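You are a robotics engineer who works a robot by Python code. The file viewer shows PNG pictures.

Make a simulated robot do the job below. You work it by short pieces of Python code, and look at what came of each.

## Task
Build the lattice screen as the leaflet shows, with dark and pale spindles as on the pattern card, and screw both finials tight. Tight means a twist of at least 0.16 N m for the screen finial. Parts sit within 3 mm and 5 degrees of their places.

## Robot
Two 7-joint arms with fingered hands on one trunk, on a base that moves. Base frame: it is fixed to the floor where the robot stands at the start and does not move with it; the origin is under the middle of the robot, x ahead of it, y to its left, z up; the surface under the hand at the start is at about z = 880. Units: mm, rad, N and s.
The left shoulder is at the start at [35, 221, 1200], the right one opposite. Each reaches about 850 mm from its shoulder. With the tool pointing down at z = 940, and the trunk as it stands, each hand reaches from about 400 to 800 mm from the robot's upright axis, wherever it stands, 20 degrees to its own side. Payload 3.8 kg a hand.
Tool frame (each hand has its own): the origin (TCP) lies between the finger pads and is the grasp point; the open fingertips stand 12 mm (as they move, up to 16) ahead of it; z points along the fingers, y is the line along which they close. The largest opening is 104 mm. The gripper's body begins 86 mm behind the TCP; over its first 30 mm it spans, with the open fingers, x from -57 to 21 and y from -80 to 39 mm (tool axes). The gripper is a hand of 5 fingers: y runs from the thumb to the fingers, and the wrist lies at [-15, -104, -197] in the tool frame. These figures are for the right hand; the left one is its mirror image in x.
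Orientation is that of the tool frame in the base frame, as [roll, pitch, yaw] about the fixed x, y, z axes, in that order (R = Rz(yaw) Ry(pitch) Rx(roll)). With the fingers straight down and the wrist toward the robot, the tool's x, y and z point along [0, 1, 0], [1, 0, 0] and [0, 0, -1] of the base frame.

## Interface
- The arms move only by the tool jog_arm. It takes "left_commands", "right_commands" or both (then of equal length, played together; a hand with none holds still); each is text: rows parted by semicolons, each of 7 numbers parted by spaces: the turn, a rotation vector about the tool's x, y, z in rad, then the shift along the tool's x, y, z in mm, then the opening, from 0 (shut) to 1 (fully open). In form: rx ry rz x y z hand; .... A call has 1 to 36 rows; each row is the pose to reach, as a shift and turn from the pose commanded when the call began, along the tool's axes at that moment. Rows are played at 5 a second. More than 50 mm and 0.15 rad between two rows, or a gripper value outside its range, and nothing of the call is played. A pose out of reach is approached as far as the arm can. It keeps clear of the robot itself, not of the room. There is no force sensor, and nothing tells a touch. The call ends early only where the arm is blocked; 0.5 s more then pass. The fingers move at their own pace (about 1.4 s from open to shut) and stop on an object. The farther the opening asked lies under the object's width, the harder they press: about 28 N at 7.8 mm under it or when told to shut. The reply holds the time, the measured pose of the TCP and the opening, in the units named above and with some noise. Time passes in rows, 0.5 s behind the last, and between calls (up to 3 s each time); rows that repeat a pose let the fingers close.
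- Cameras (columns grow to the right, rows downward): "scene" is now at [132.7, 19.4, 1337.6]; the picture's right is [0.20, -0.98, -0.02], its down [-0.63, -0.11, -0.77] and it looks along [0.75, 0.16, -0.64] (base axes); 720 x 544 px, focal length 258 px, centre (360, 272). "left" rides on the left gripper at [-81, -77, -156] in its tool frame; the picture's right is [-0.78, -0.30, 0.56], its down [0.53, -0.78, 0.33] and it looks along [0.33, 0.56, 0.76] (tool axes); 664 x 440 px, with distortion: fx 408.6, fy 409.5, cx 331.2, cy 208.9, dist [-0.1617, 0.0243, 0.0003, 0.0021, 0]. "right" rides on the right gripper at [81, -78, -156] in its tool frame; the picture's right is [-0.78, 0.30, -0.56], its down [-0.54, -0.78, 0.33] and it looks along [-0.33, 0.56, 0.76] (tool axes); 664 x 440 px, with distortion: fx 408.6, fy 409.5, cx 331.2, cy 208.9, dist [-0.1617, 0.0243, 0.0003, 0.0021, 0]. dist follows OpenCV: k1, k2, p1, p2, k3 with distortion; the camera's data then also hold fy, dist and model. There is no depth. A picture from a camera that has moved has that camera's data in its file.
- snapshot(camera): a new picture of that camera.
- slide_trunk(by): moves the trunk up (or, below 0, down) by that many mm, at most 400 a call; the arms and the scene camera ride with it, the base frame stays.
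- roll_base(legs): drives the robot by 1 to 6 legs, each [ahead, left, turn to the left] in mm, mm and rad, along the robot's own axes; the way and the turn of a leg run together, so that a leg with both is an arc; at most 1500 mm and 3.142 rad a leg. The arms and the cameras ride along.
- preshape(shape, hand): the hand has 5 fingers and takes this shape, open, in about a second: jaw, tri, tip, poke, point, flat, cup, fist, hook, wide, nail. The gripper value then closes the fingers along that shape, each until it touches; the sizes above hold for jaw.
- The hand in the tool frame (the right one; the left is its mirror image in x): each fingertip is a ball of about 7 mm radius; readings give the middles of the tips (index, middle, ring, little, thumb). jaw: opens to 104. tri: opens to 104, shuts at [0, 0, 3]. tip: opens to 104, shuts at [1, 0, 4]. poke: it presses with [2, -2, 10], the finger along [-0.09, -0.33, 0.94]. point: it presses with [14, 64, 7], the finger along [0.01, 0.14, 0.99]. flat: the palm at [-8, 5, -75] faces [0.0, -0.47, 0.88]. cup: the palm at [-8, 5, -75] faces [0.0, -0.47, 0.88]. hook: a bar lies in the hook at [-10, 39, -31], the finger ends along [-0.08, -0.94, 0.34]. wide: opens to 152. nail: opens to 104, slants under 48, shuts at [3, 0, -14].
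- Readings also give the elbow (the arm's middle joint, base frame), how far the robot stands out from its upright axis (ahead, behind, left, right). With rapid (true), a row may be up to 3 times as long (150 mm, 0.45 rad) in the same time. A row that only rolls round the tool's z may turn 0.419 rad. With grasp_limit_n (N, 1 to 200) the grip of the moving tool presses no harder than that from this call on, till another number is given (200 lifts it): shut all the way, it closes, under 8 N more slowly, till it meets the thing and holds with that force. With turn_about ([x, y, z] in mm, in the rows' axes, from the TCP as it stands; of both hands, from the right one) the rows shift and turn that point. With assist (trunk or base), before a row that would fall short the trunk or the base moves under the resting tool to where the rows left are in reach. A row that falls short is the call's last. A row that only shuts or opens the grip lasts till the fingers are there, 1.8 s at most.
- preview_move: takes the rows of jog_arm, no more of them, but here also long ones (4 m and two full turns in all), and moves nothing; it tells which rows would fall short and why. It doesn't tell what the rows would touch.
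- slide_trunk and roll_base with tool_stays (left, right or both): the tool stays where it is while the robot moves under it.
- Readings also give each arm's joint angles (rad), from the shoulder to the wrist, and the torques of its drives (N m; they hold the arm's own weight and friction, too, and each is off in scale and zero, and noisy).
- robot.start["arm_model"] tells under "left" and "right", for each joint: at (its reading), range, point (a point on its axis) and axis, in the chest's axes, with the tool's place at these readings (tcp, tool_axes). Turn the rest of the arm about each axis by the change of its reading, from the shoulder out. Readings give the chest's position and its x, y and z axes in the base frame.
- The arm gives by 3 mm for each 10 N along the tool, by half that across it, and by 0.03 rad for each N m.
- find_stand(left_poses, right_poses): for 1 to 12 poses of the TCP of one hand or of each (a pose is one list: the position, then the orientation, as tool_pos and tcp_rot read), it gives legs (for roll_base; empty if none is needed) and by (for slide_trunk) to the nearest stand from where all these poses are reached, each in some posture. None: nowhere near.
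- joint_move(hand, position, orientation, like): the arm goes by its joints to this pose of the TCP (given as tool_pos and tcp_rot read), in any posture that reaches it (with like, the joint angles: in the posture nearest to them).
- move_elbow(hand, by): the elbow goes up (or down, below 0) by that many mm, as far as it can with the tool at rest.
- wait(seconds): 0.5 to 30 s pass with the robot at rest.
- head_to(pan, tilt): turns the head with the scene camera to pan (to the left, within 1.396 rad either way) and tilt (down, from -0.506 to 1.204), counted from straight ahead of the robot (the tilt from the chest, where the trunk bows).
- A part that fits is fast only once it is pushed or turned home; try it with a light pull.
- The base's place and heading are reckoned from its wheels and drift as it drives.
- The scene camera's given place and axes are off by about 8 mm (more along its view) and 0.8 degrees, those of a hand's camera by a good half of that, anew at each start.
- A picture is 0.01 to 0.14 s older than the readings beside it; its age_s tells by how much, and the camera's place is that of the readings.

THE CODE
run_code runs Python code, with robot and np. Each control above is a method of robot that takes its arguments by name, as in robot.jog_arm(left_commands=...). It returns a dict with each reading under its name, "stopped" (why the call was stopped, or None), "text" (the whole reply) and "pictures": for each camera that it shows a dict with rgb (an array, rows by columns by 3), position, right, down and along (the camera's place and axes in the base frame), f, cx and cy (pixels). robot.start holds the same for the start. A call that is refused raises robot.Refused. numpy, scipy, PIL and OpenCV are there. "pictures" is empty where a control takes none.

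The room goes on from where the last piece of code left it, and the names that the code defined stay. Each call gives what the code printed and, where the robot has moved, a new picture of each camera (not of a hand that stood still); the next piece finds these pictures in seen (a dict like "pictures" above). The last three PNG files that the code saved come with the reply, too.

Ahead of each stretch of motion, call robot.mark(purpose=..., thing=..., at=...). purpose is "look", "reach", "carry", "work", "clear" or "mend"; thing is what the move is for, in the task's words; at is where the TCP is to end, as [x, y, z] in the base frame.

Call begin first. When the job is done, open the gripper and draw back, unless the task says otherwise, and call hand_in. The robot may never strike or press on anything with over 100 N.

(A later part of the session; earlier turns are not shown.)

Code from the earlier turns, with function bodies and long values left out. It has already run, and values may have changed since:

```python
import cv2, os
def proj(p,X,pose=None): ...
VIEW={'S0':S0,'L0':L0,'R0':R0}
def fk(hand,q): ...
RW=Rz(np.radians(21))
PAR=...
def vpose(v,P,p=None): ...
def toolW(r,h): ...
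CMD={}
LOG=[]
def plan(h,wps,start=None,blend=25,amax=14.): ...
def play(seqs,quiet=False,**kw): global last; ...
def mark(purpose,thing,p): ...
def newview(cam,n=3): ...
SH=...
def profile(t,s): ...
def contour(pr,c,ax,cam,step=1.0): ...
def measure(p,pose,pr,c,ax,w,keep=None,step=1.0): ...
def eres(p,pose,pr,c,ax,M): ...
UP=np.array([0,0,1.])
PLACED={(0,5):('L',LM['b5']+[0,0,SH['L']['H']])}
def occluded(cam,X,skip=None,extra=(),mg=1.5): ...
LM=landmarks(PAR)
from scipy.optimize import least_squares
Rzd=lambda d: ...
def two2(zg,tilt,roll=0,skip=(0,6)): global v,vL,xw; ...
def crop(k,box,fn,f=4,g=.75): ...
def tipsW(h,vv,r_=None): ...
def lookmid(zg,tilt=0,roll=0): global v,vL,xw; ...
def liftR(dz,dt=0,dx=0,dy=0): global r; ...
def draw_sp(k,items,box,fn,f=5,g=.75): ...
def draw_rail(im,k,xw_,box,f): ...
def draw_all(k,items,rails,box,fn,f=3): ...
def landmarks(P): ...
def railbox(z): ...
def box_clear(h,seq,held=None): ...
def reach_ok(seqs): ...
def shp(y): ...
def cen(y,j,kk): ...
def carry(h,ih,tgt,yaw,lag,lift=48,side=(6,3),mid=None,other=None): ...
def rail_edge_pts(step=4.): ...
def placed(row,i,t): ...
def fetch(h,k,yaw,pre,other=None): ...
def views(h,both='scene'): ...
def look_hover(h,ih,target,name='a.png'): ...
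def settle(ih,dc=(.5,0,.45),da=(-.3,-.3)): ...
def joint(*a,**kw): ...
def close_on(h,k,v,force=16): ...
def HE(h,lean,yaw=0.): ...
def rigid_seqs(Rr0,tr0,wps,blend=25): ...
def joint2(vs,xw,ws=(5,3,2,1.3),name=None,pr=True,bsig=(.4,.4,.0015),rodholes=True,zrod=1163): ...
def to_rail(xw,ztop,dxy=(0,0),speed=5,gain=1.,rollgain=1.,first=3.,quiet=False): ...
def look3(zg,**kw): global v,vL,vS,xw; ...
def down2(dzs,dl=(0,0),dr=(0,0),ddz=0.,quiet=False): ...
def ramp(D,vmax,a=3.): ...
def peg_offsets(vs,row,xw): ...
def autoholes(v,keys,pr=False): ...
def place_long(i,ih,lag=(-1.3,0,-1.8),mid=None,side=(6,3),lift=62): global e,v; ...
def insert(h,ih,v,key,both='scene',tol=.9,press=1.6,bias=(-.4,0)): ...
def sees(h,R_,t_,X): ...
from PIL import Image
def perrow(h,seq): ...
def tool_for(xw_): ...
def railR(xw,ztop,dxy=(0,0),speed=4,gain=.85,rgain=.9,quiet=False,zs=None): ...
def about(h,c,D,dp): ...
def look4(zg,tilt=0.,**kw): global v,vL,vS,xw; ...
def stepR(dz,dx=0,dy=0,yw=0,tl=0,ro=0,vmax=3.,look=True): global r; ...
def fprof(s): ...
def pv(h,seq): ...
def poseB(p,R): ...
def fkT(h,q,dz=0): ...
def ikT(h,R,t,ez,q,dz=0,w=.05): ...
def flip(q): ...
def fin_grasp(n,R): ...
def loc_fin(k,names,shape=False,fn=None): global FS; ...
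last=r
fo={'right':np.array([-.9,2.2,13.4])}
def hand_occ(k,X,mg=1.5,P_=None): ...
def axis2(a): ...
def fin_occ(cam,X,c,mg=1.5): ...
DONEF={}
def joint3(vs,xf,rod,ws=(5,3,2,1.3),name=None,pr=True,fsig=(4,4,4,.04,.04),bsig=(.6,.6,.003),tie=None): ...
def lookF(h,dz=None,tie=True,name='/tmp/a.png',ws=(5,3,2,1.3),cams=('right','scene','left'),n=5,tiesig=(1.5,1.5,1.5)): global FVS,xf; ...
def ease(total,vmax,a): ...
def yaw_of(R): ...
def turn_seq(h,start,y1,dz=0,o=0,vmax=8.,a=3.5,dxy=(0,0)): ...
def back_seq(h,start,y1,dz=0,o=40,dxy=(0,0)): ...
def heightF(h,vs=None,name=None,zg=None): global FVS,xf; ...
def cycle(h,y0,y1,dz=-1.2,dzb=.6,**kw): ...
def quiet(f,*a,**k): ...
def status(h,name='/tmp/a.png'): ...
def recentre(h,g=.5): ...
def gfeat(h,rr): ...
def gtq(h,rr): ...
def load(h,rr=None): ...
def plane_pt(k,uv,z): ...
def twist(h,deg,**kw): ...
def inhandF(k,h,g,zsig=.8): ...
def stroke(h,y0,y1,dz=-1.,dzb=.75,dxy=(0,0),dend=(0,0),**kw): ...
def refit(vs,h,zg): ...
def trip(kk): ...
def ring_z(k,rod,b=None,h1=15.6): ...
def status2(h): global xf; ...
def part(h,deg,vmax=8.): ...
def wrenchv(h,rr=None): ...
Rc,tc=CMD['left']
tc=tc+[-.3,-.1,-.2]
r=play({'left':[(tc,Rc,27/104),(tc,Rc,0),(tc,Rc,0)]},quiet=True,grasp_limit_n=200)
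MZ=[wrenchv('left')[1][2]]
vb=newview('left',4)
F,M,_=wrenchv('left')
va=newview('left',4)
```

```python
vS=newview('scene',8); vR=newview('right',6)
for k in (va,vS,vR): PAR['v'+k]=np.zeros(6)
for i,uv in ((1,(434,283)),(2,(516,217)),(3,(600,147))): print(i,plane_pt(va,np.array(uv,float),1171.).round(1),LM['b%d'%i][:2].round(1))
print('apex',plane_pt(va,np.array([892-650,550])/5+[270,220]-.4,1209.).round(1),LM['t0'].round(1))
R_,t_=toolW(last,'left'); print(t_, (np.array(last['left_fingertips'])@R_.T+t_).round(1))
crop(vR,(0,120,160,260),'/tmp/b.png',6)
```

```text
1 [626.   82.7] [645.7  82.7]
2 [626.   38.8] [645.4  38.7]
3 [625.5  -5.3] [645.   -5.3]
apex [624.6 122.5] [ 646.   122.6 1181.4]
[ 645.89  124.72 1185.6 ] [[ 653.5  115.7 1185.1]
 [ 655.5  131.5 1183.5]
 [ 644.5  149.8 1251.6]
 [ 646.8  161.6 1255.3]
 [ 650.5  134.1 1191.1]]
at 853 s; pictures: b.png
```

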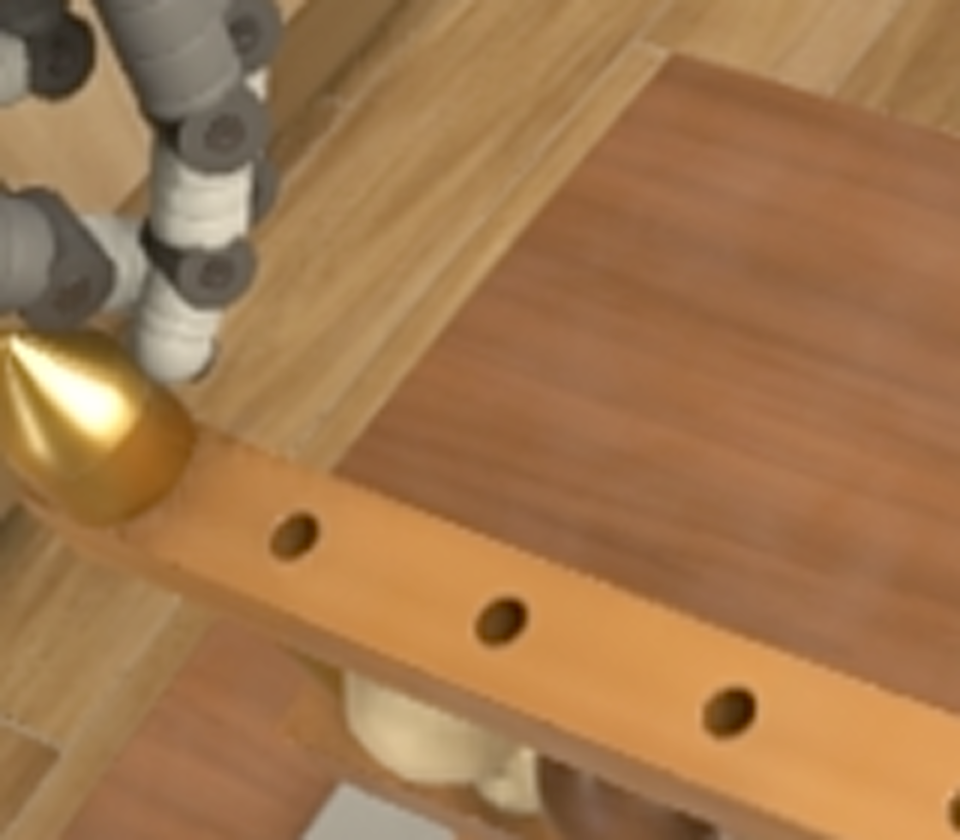

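```python
Rc,tc=CMD['left']; mark('mend','leaning screen',tc+[26,0,6])
s=[(tc+[x,.08*x,.12*x],Rc,0) for x in (2,5,8.5,12,15,17.5,19.5,21.5,23.5,26)]
assert reach_ok({'left':s})
r=play({'left':s}); load('left'); print(r['left_fingertips'])
va=newview('left',4); vS=newview('scene',8); vR=newview('right',6)
for k in (va,vS,vR): PAR['v'+k]=np.zeros(6)
crop(vR,(0,120,160,260),'/tmp/b.png',6); crop(vS,(335,225,515,375),'/tmp/a.png',6)
```

```text
left at [ 669.14  126.4  1189.  ] err [-3.25  2.27 -0.41] rot [ 0.22 -0.07 -0.07] w 0.0 q [ 1.48  0.45 -1.28  1.09  1.08 -1.17  0.49]
     res [-0.27 -0.35 -0.15 -0.37 -0.04  0.04 -0.06] F [ 1.05 -0.06 -0.65] M [ 0.03  0.07 -0.07] 
[[-9.7, -3.1, 1.0], [8.1, 9.6, 6.2], [24.7, -5.3, -65.9], [37.5, -4.6, -70.8], [1.0, 6.2, -1.2]]
at 856 s; pictures: scene, left, b.png, a.png
```

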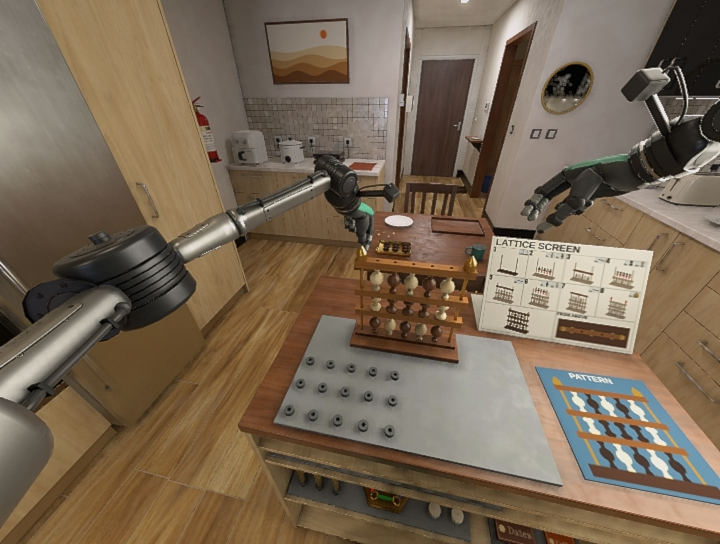

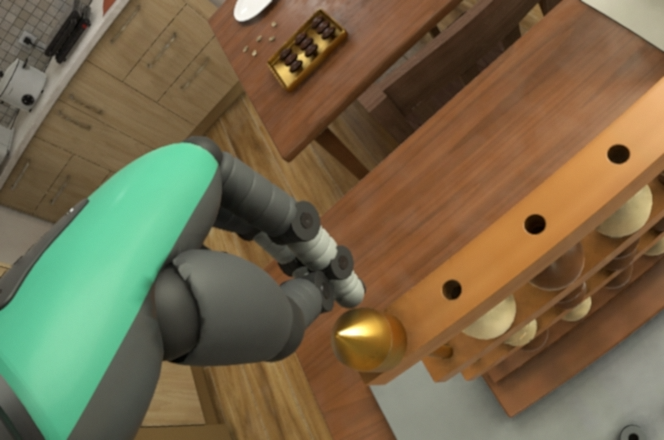

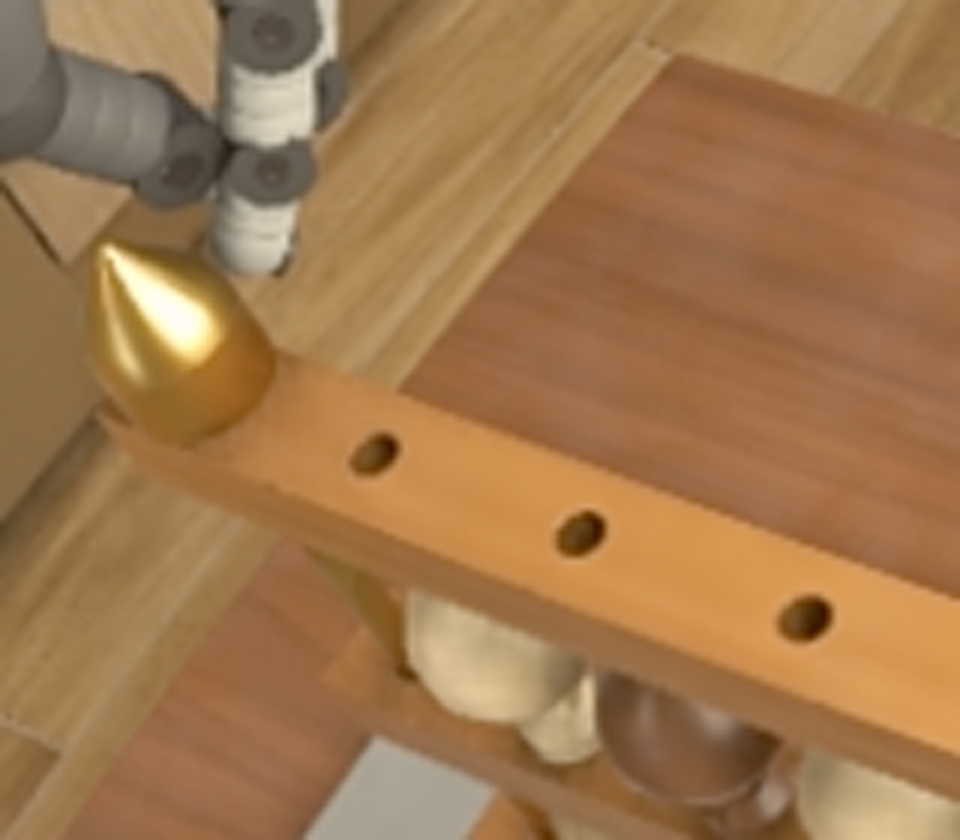

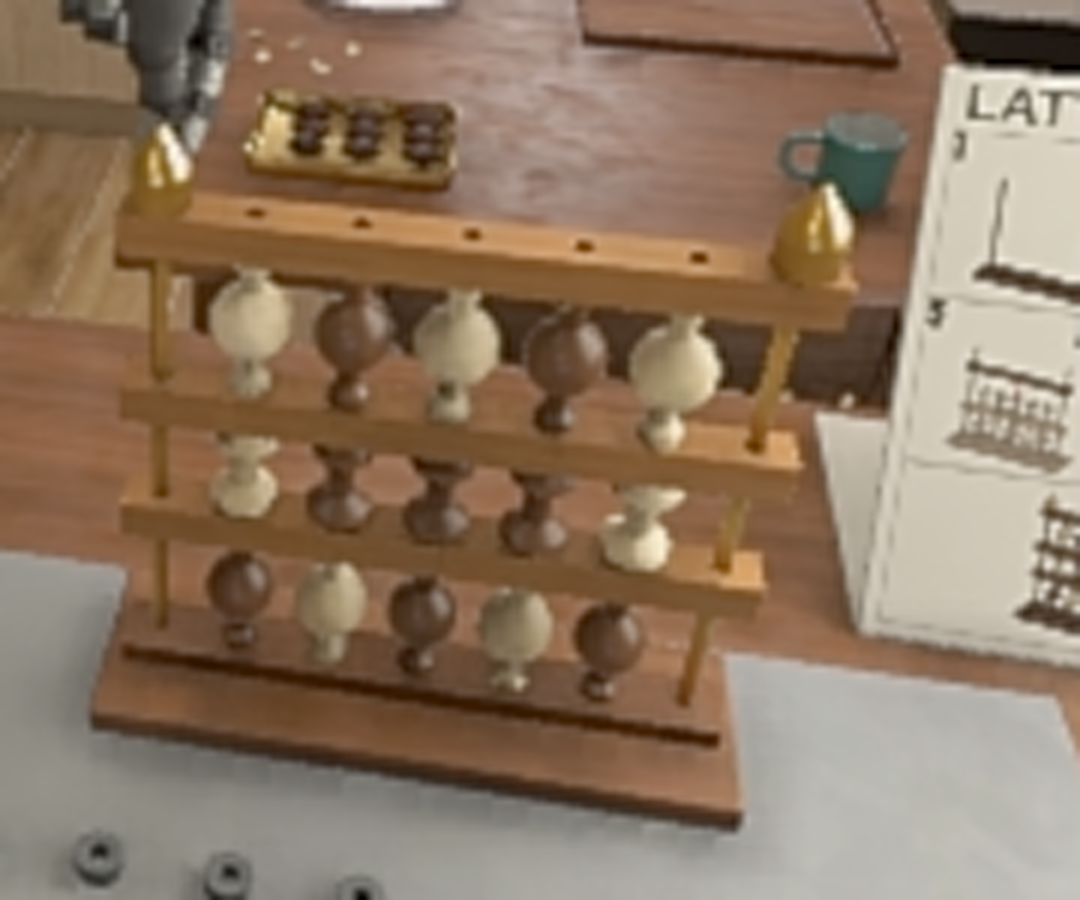

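```python
Rc,tc=CMD['left']; LP2=np.array([585,205,1325.])
s=plan('left',[(tc+[4,2,48],Rc,0,20),(tc+[-10,25,85],Rc,30,34),(LP2,HE('left',30,0),60,40)],blend=20); print(len(s),[round(p[2]) for p,R,o in s],[round(o*104) for p,R,o in s])
assert reach_ok({'left':s})
mark('clear','second finial',LP2); r=play({'left':s}); print(r['left_grip_width'],r['right_grip_width'])
vL=newview('left',8); vS=newview('scene',12); vR=newview('right',8)
crop(vS,(335,225,515,375),'/tmp/a.png',6); crop(vL,(360,130,664,410),'/tmp/b.png',3); crop(vR,(0,120,330,400),'/tmp/c.png',3)
```

```text
11 [1198, 1216, 1234, 1255, 1275, 1287, 1297, 1308, 1317, 1323, 1325] [0, 0, 0, 14, 31, 37, 44, 50, 55, 59, 60]
left at [ 584.1  205.1 1323. ] err [-0.9  0.1 -2. ] rot [ 0.09 -0.13 -0.12] w 54.3 q [ 1.42  0.93 -0.98  1.5   1.49 -1.22  0.69]
54.3 44.7
at 858 s; pictures: scene, left, a.png, b.png, c.png
```

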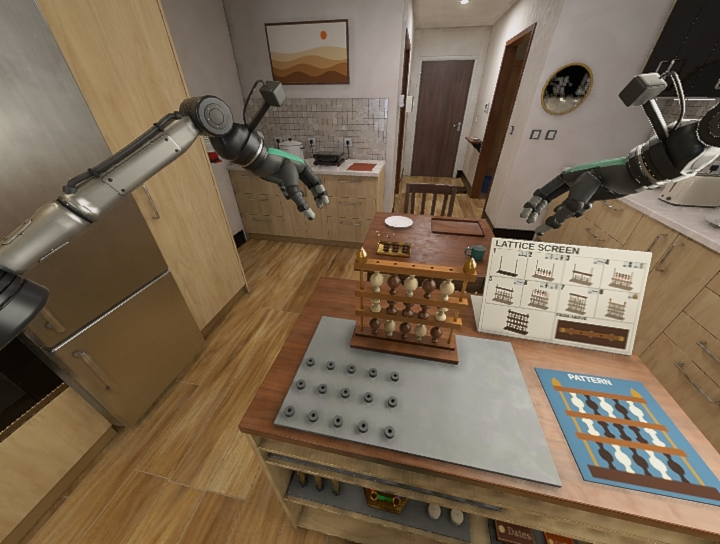

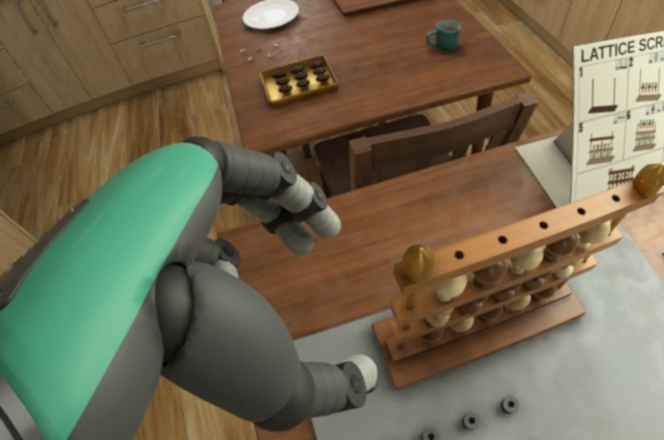

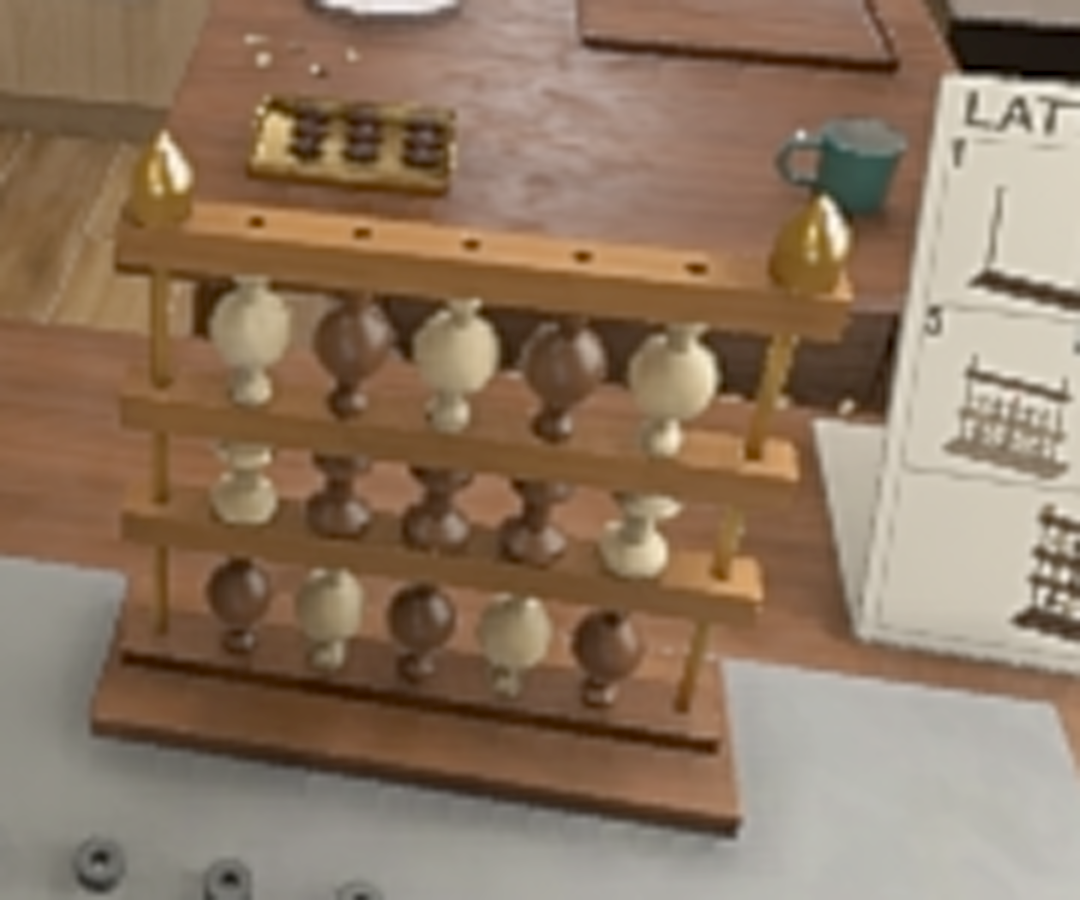

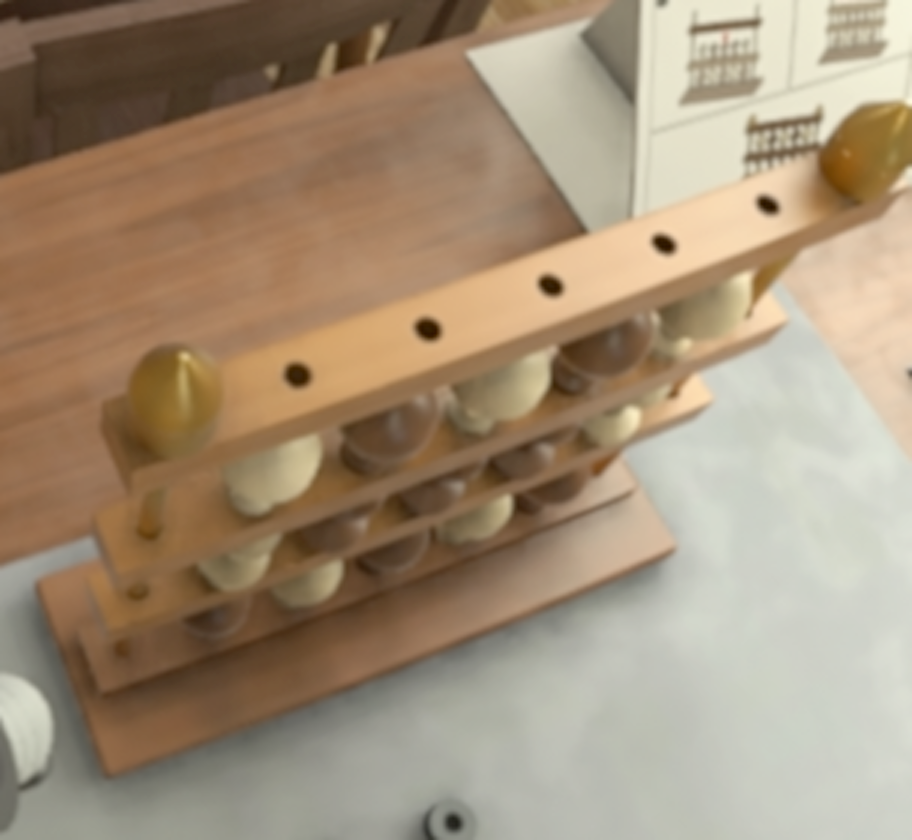

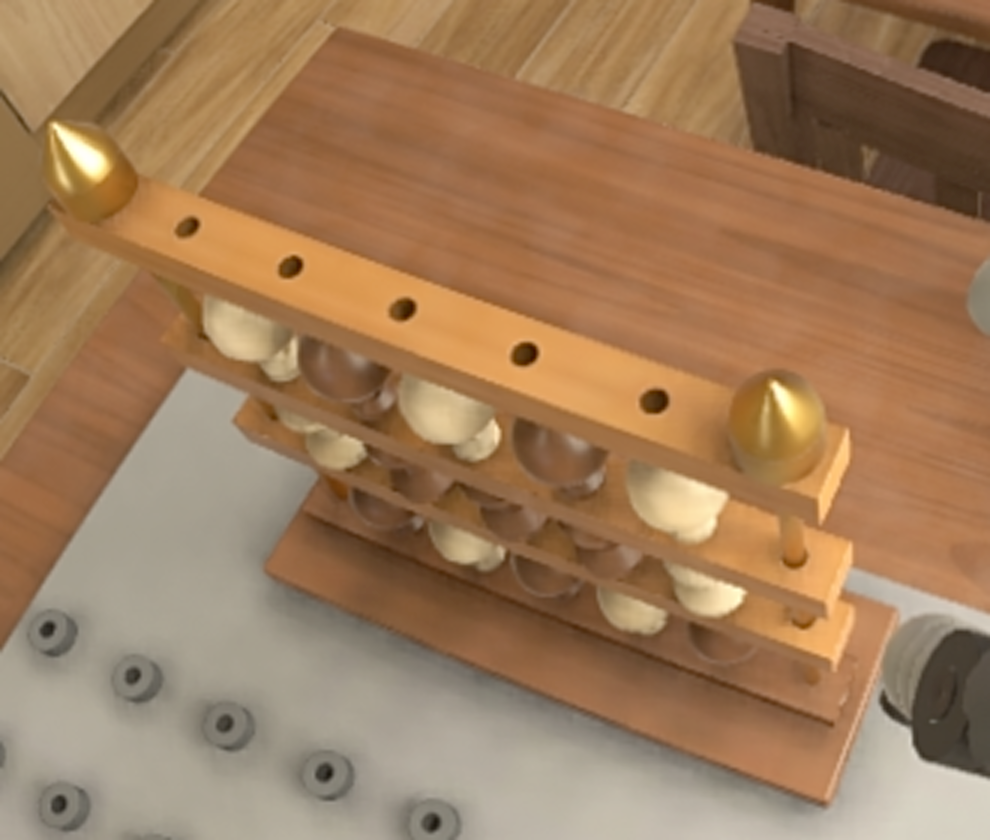

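```python
DONEF['R']=np.r_[LM['t6'][:2],1169.5]
xl=joint3([vL,vS,vR],np.r_[LM['t0'][:2],1169.4,0,0],'t0',ws=(4,2.5,1.5,1.3),fsig=(4,4,4,.03,.03))
DONEF.clear(); DONEF['L']=xl[:3]
xr_=joint3([vR,vS,vL],np.r_[LM['t6'][:2],1169.4,0,0],'t6',ws=(4,2.5,1.5,1.3),fsig=(4,4,4,.03,.03),pr=False)
# per-spindle offsets from the scene + hand views
for (row,i),(t_,c) in sorted(PLACED.items()):
    prf=profile(t_,SH[t_]); c0=np.r_[LM['b%d'%i][:2],c[2]]; x=np.zeros(5)
    for w in (1.8,1.2):
        Ms=[]
        for k in (vS,vL,vR):
            P_=vpose(k,PAR)
            M=measure(VIEW[k],P_,prf,c0+x[:3],axis2(x[3:]),w,lambda X,uv,z:(abs(z)<SH[t_]['H']-1)&~occluded(P_[1],X,(row,i))&~hand_occ(k,X,3,P_),1.5)
            if len(M['m'])>5: Ms.append((k,P_,M))
        x=least_squares(lambda x:np.r_[np.concatenate([eres(VIEW[k],P_,prf,c0+x[:3],axis2(x[3:]),M) for k,P_,M in Ms]),x[:3]*.15,x[3:]*4],x,loss='cauchy',f_scale=.4).x
    print((row,i),t_,x[:3].round(1),np.degrees(x[3:]).round(1))
P_=vpose(vS,PAR); gx,gy=np.meshgrid(np.linspace(660,380,560),np.linspace(-330,-610,560),indexing='ij')
uv=proj(VIEW[vS],np.c_[gx.ravel(),gy.ravel(),np.full(gx.size,882.)],P_).astype(np.float32).reshape(560,560,2)
Image.fromarray(cv2.remap(VIEW[vS]['rgb'],uv[...,0],uv[...,1],cv2.INTER_CUBIC)).save('/tmp/a.png')
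print('base moved from start',PAR['b'][:2],np.degrees(PAR['b'][2]))
```

```text
base [645.06  -5.55] -90.43 rail3 off [-0.32 -0.1 ]
   L221 edges [(3, 181), (2, 139)] rods [('0', 27), ('6', 49)] holes [1, 2, 3, 4, 5] fin [48] dv [-0.01  0.01  0.03] [-0.06 -0.49 -0.44]
   S121 edges [(3, 195), (2, 143)] rods [('0', 107), ('6', 115)] holes [] fin [52] dv [ 0.01 -0.   -0.01] [ 0.09 -0.14  0.28]
   R201 edges [(3, 184), (2, 155)] rods [('0', 36), ('6', 34)] holes [1, 2, 3, 4, 5] fin [64] dv [-0.03  0.   -0.07] [-0.68  0.29 -0.2 ]
finial bottom - rod top [ -0.07   0.41 -12.48] over rail -0.30 tilt [ 1.36 -0.68] sd [0.51 0.55 0.4 ] [1.24 1.16]
   in tool [  5.35  61.01 174.84] tool-cmd [-0.66  0.26 -2.09] [ 0.13 -0.24 -0.03]
finial bottom - rod top [  0.65  -0.23 -12.65] over rail -0.48 tilt [ 0.62 -0.6 ] sd [0.5  0.48 0.36] [0.99 1.05]
   in tool [-15.63  59.37 170.05] tool-cmd [ 0.27 -0.17 -1.2 ] [ 0.   -0.   -0.11]
(0, 1) L [ 0.2 -0.4 -0.2] [1.5 3.3]
(0, 2) L [-0.7  0.2  0.7] [-0.2 -1.8]
(0, 3) L [-1.5 -0.2  0.9] [-0.5 -2.9]
(0, 4) L [-0.4  0.2  0.4] [3.4 2.2]
(0, 5) L [ 0.4 -0.7 -0.5] [7.5 5. ]
(1, 1) S [-1.1  0.2  0.3] [-0.5 -0.3]
(1, 2) S [-1.   0.2 -0. ] [ 0.1 -0.2]
(1, 3) S [-0.8 -0.5  0.1] [ 0.8 -0.1]
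(1, 4) S [-0.9 -0.   0.5] [ 2.2 -0.3]
(1, 5) S [-0.3 -0.8  0.6] [ 0.1 -0.5]
(2, 1) L [-0.1  0.3  0.6] [-1.4  0.3]
(2, 2) L [-1.2 -0.1  0.2] [ 1.2 -0.5]
(2, 3) L [-0.9  0.3  0.5] [-0.  -2.6]
(2, 4) L [ 0.4 -0.2 -0.2] [0.  0.8]
(2, 5) L [-0.8 -0.5  0.4] [-2.  0.]
base moved from start [645.12  -5.63] -90.43360338460482
at 858 s; pictures: a.png
```

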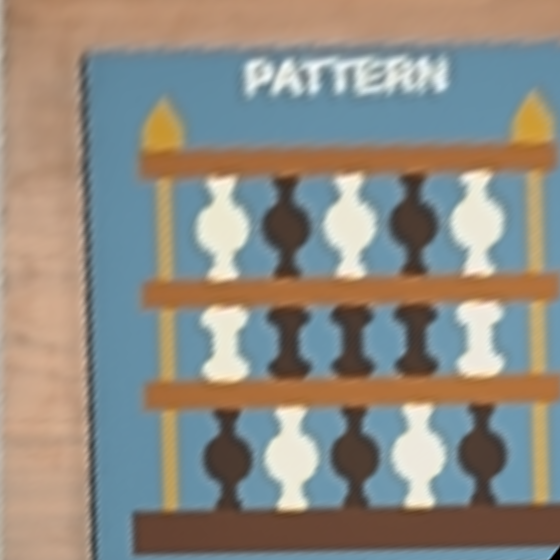

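```python
ims=[]
for k,f in ((vS,16),(vR,9)):
    P_=vpose(k,PAR); t_,c=PLACED[(0,5)]; c0=np.r_[LM['b5'][:2],c[2]]; prf=profile(t_,SH[t_])
    o,X,N,sb_,e1=contour(prf,c0,UP,P_[1],1.5); X=X[(abs(X[:,2]-c0[2])<=SH[t_]['H'])&~occluded(P_[1],X,(0,5))]; uv=proj(VIEW[k],X,P_); cu=proj(VIEW[k],c0,P_)[0].astype(int); n=480//f//2+4
    raw=cv2.resize(VIEW[k]['rgb'][cu[1]-n:cu[1]+n,cu[0]-n:cu[0]+n],None,fx=f,fy=f,interpolation=cv2.INTER_CUBIC); raw=(255*(raw/255.)**.7).astype(np.uint8); im=raw.copy()
    for q in uv: cv2.circle(im,tuple(int(round(a)) for a in (q-(cu-n)+.5)*f-.5),2,(0,200,255),-1)
    ims.append(cv2.resize(np.hstack([raw,im]),(1100,550)))
Image.fromarray(np.vstack(ims)).save('/tmp/a.png')
```

```text
at 858 s; pictures: a.png
```

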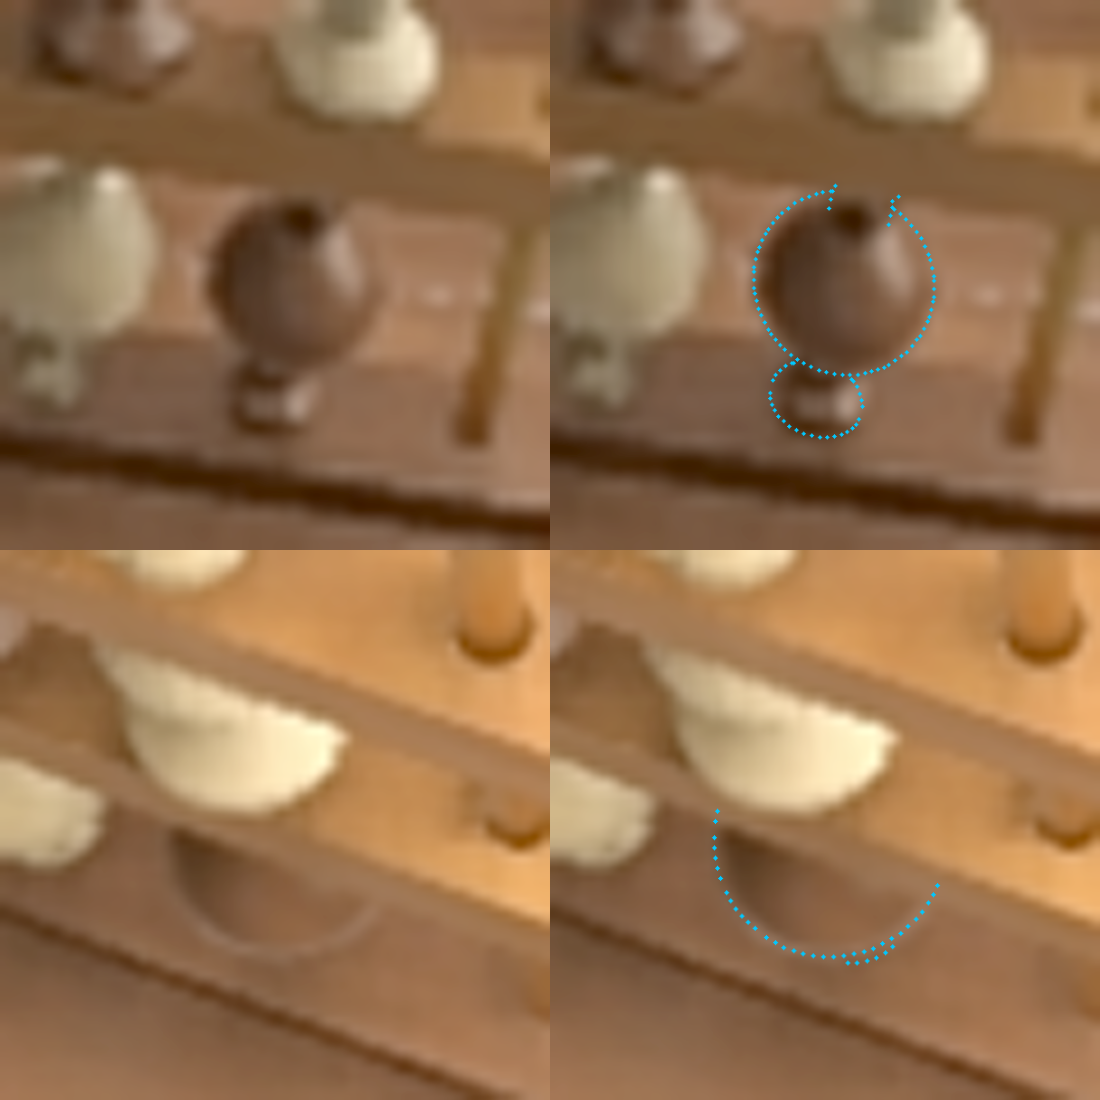

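Request:
hand_in()

```text
Handed in.
```

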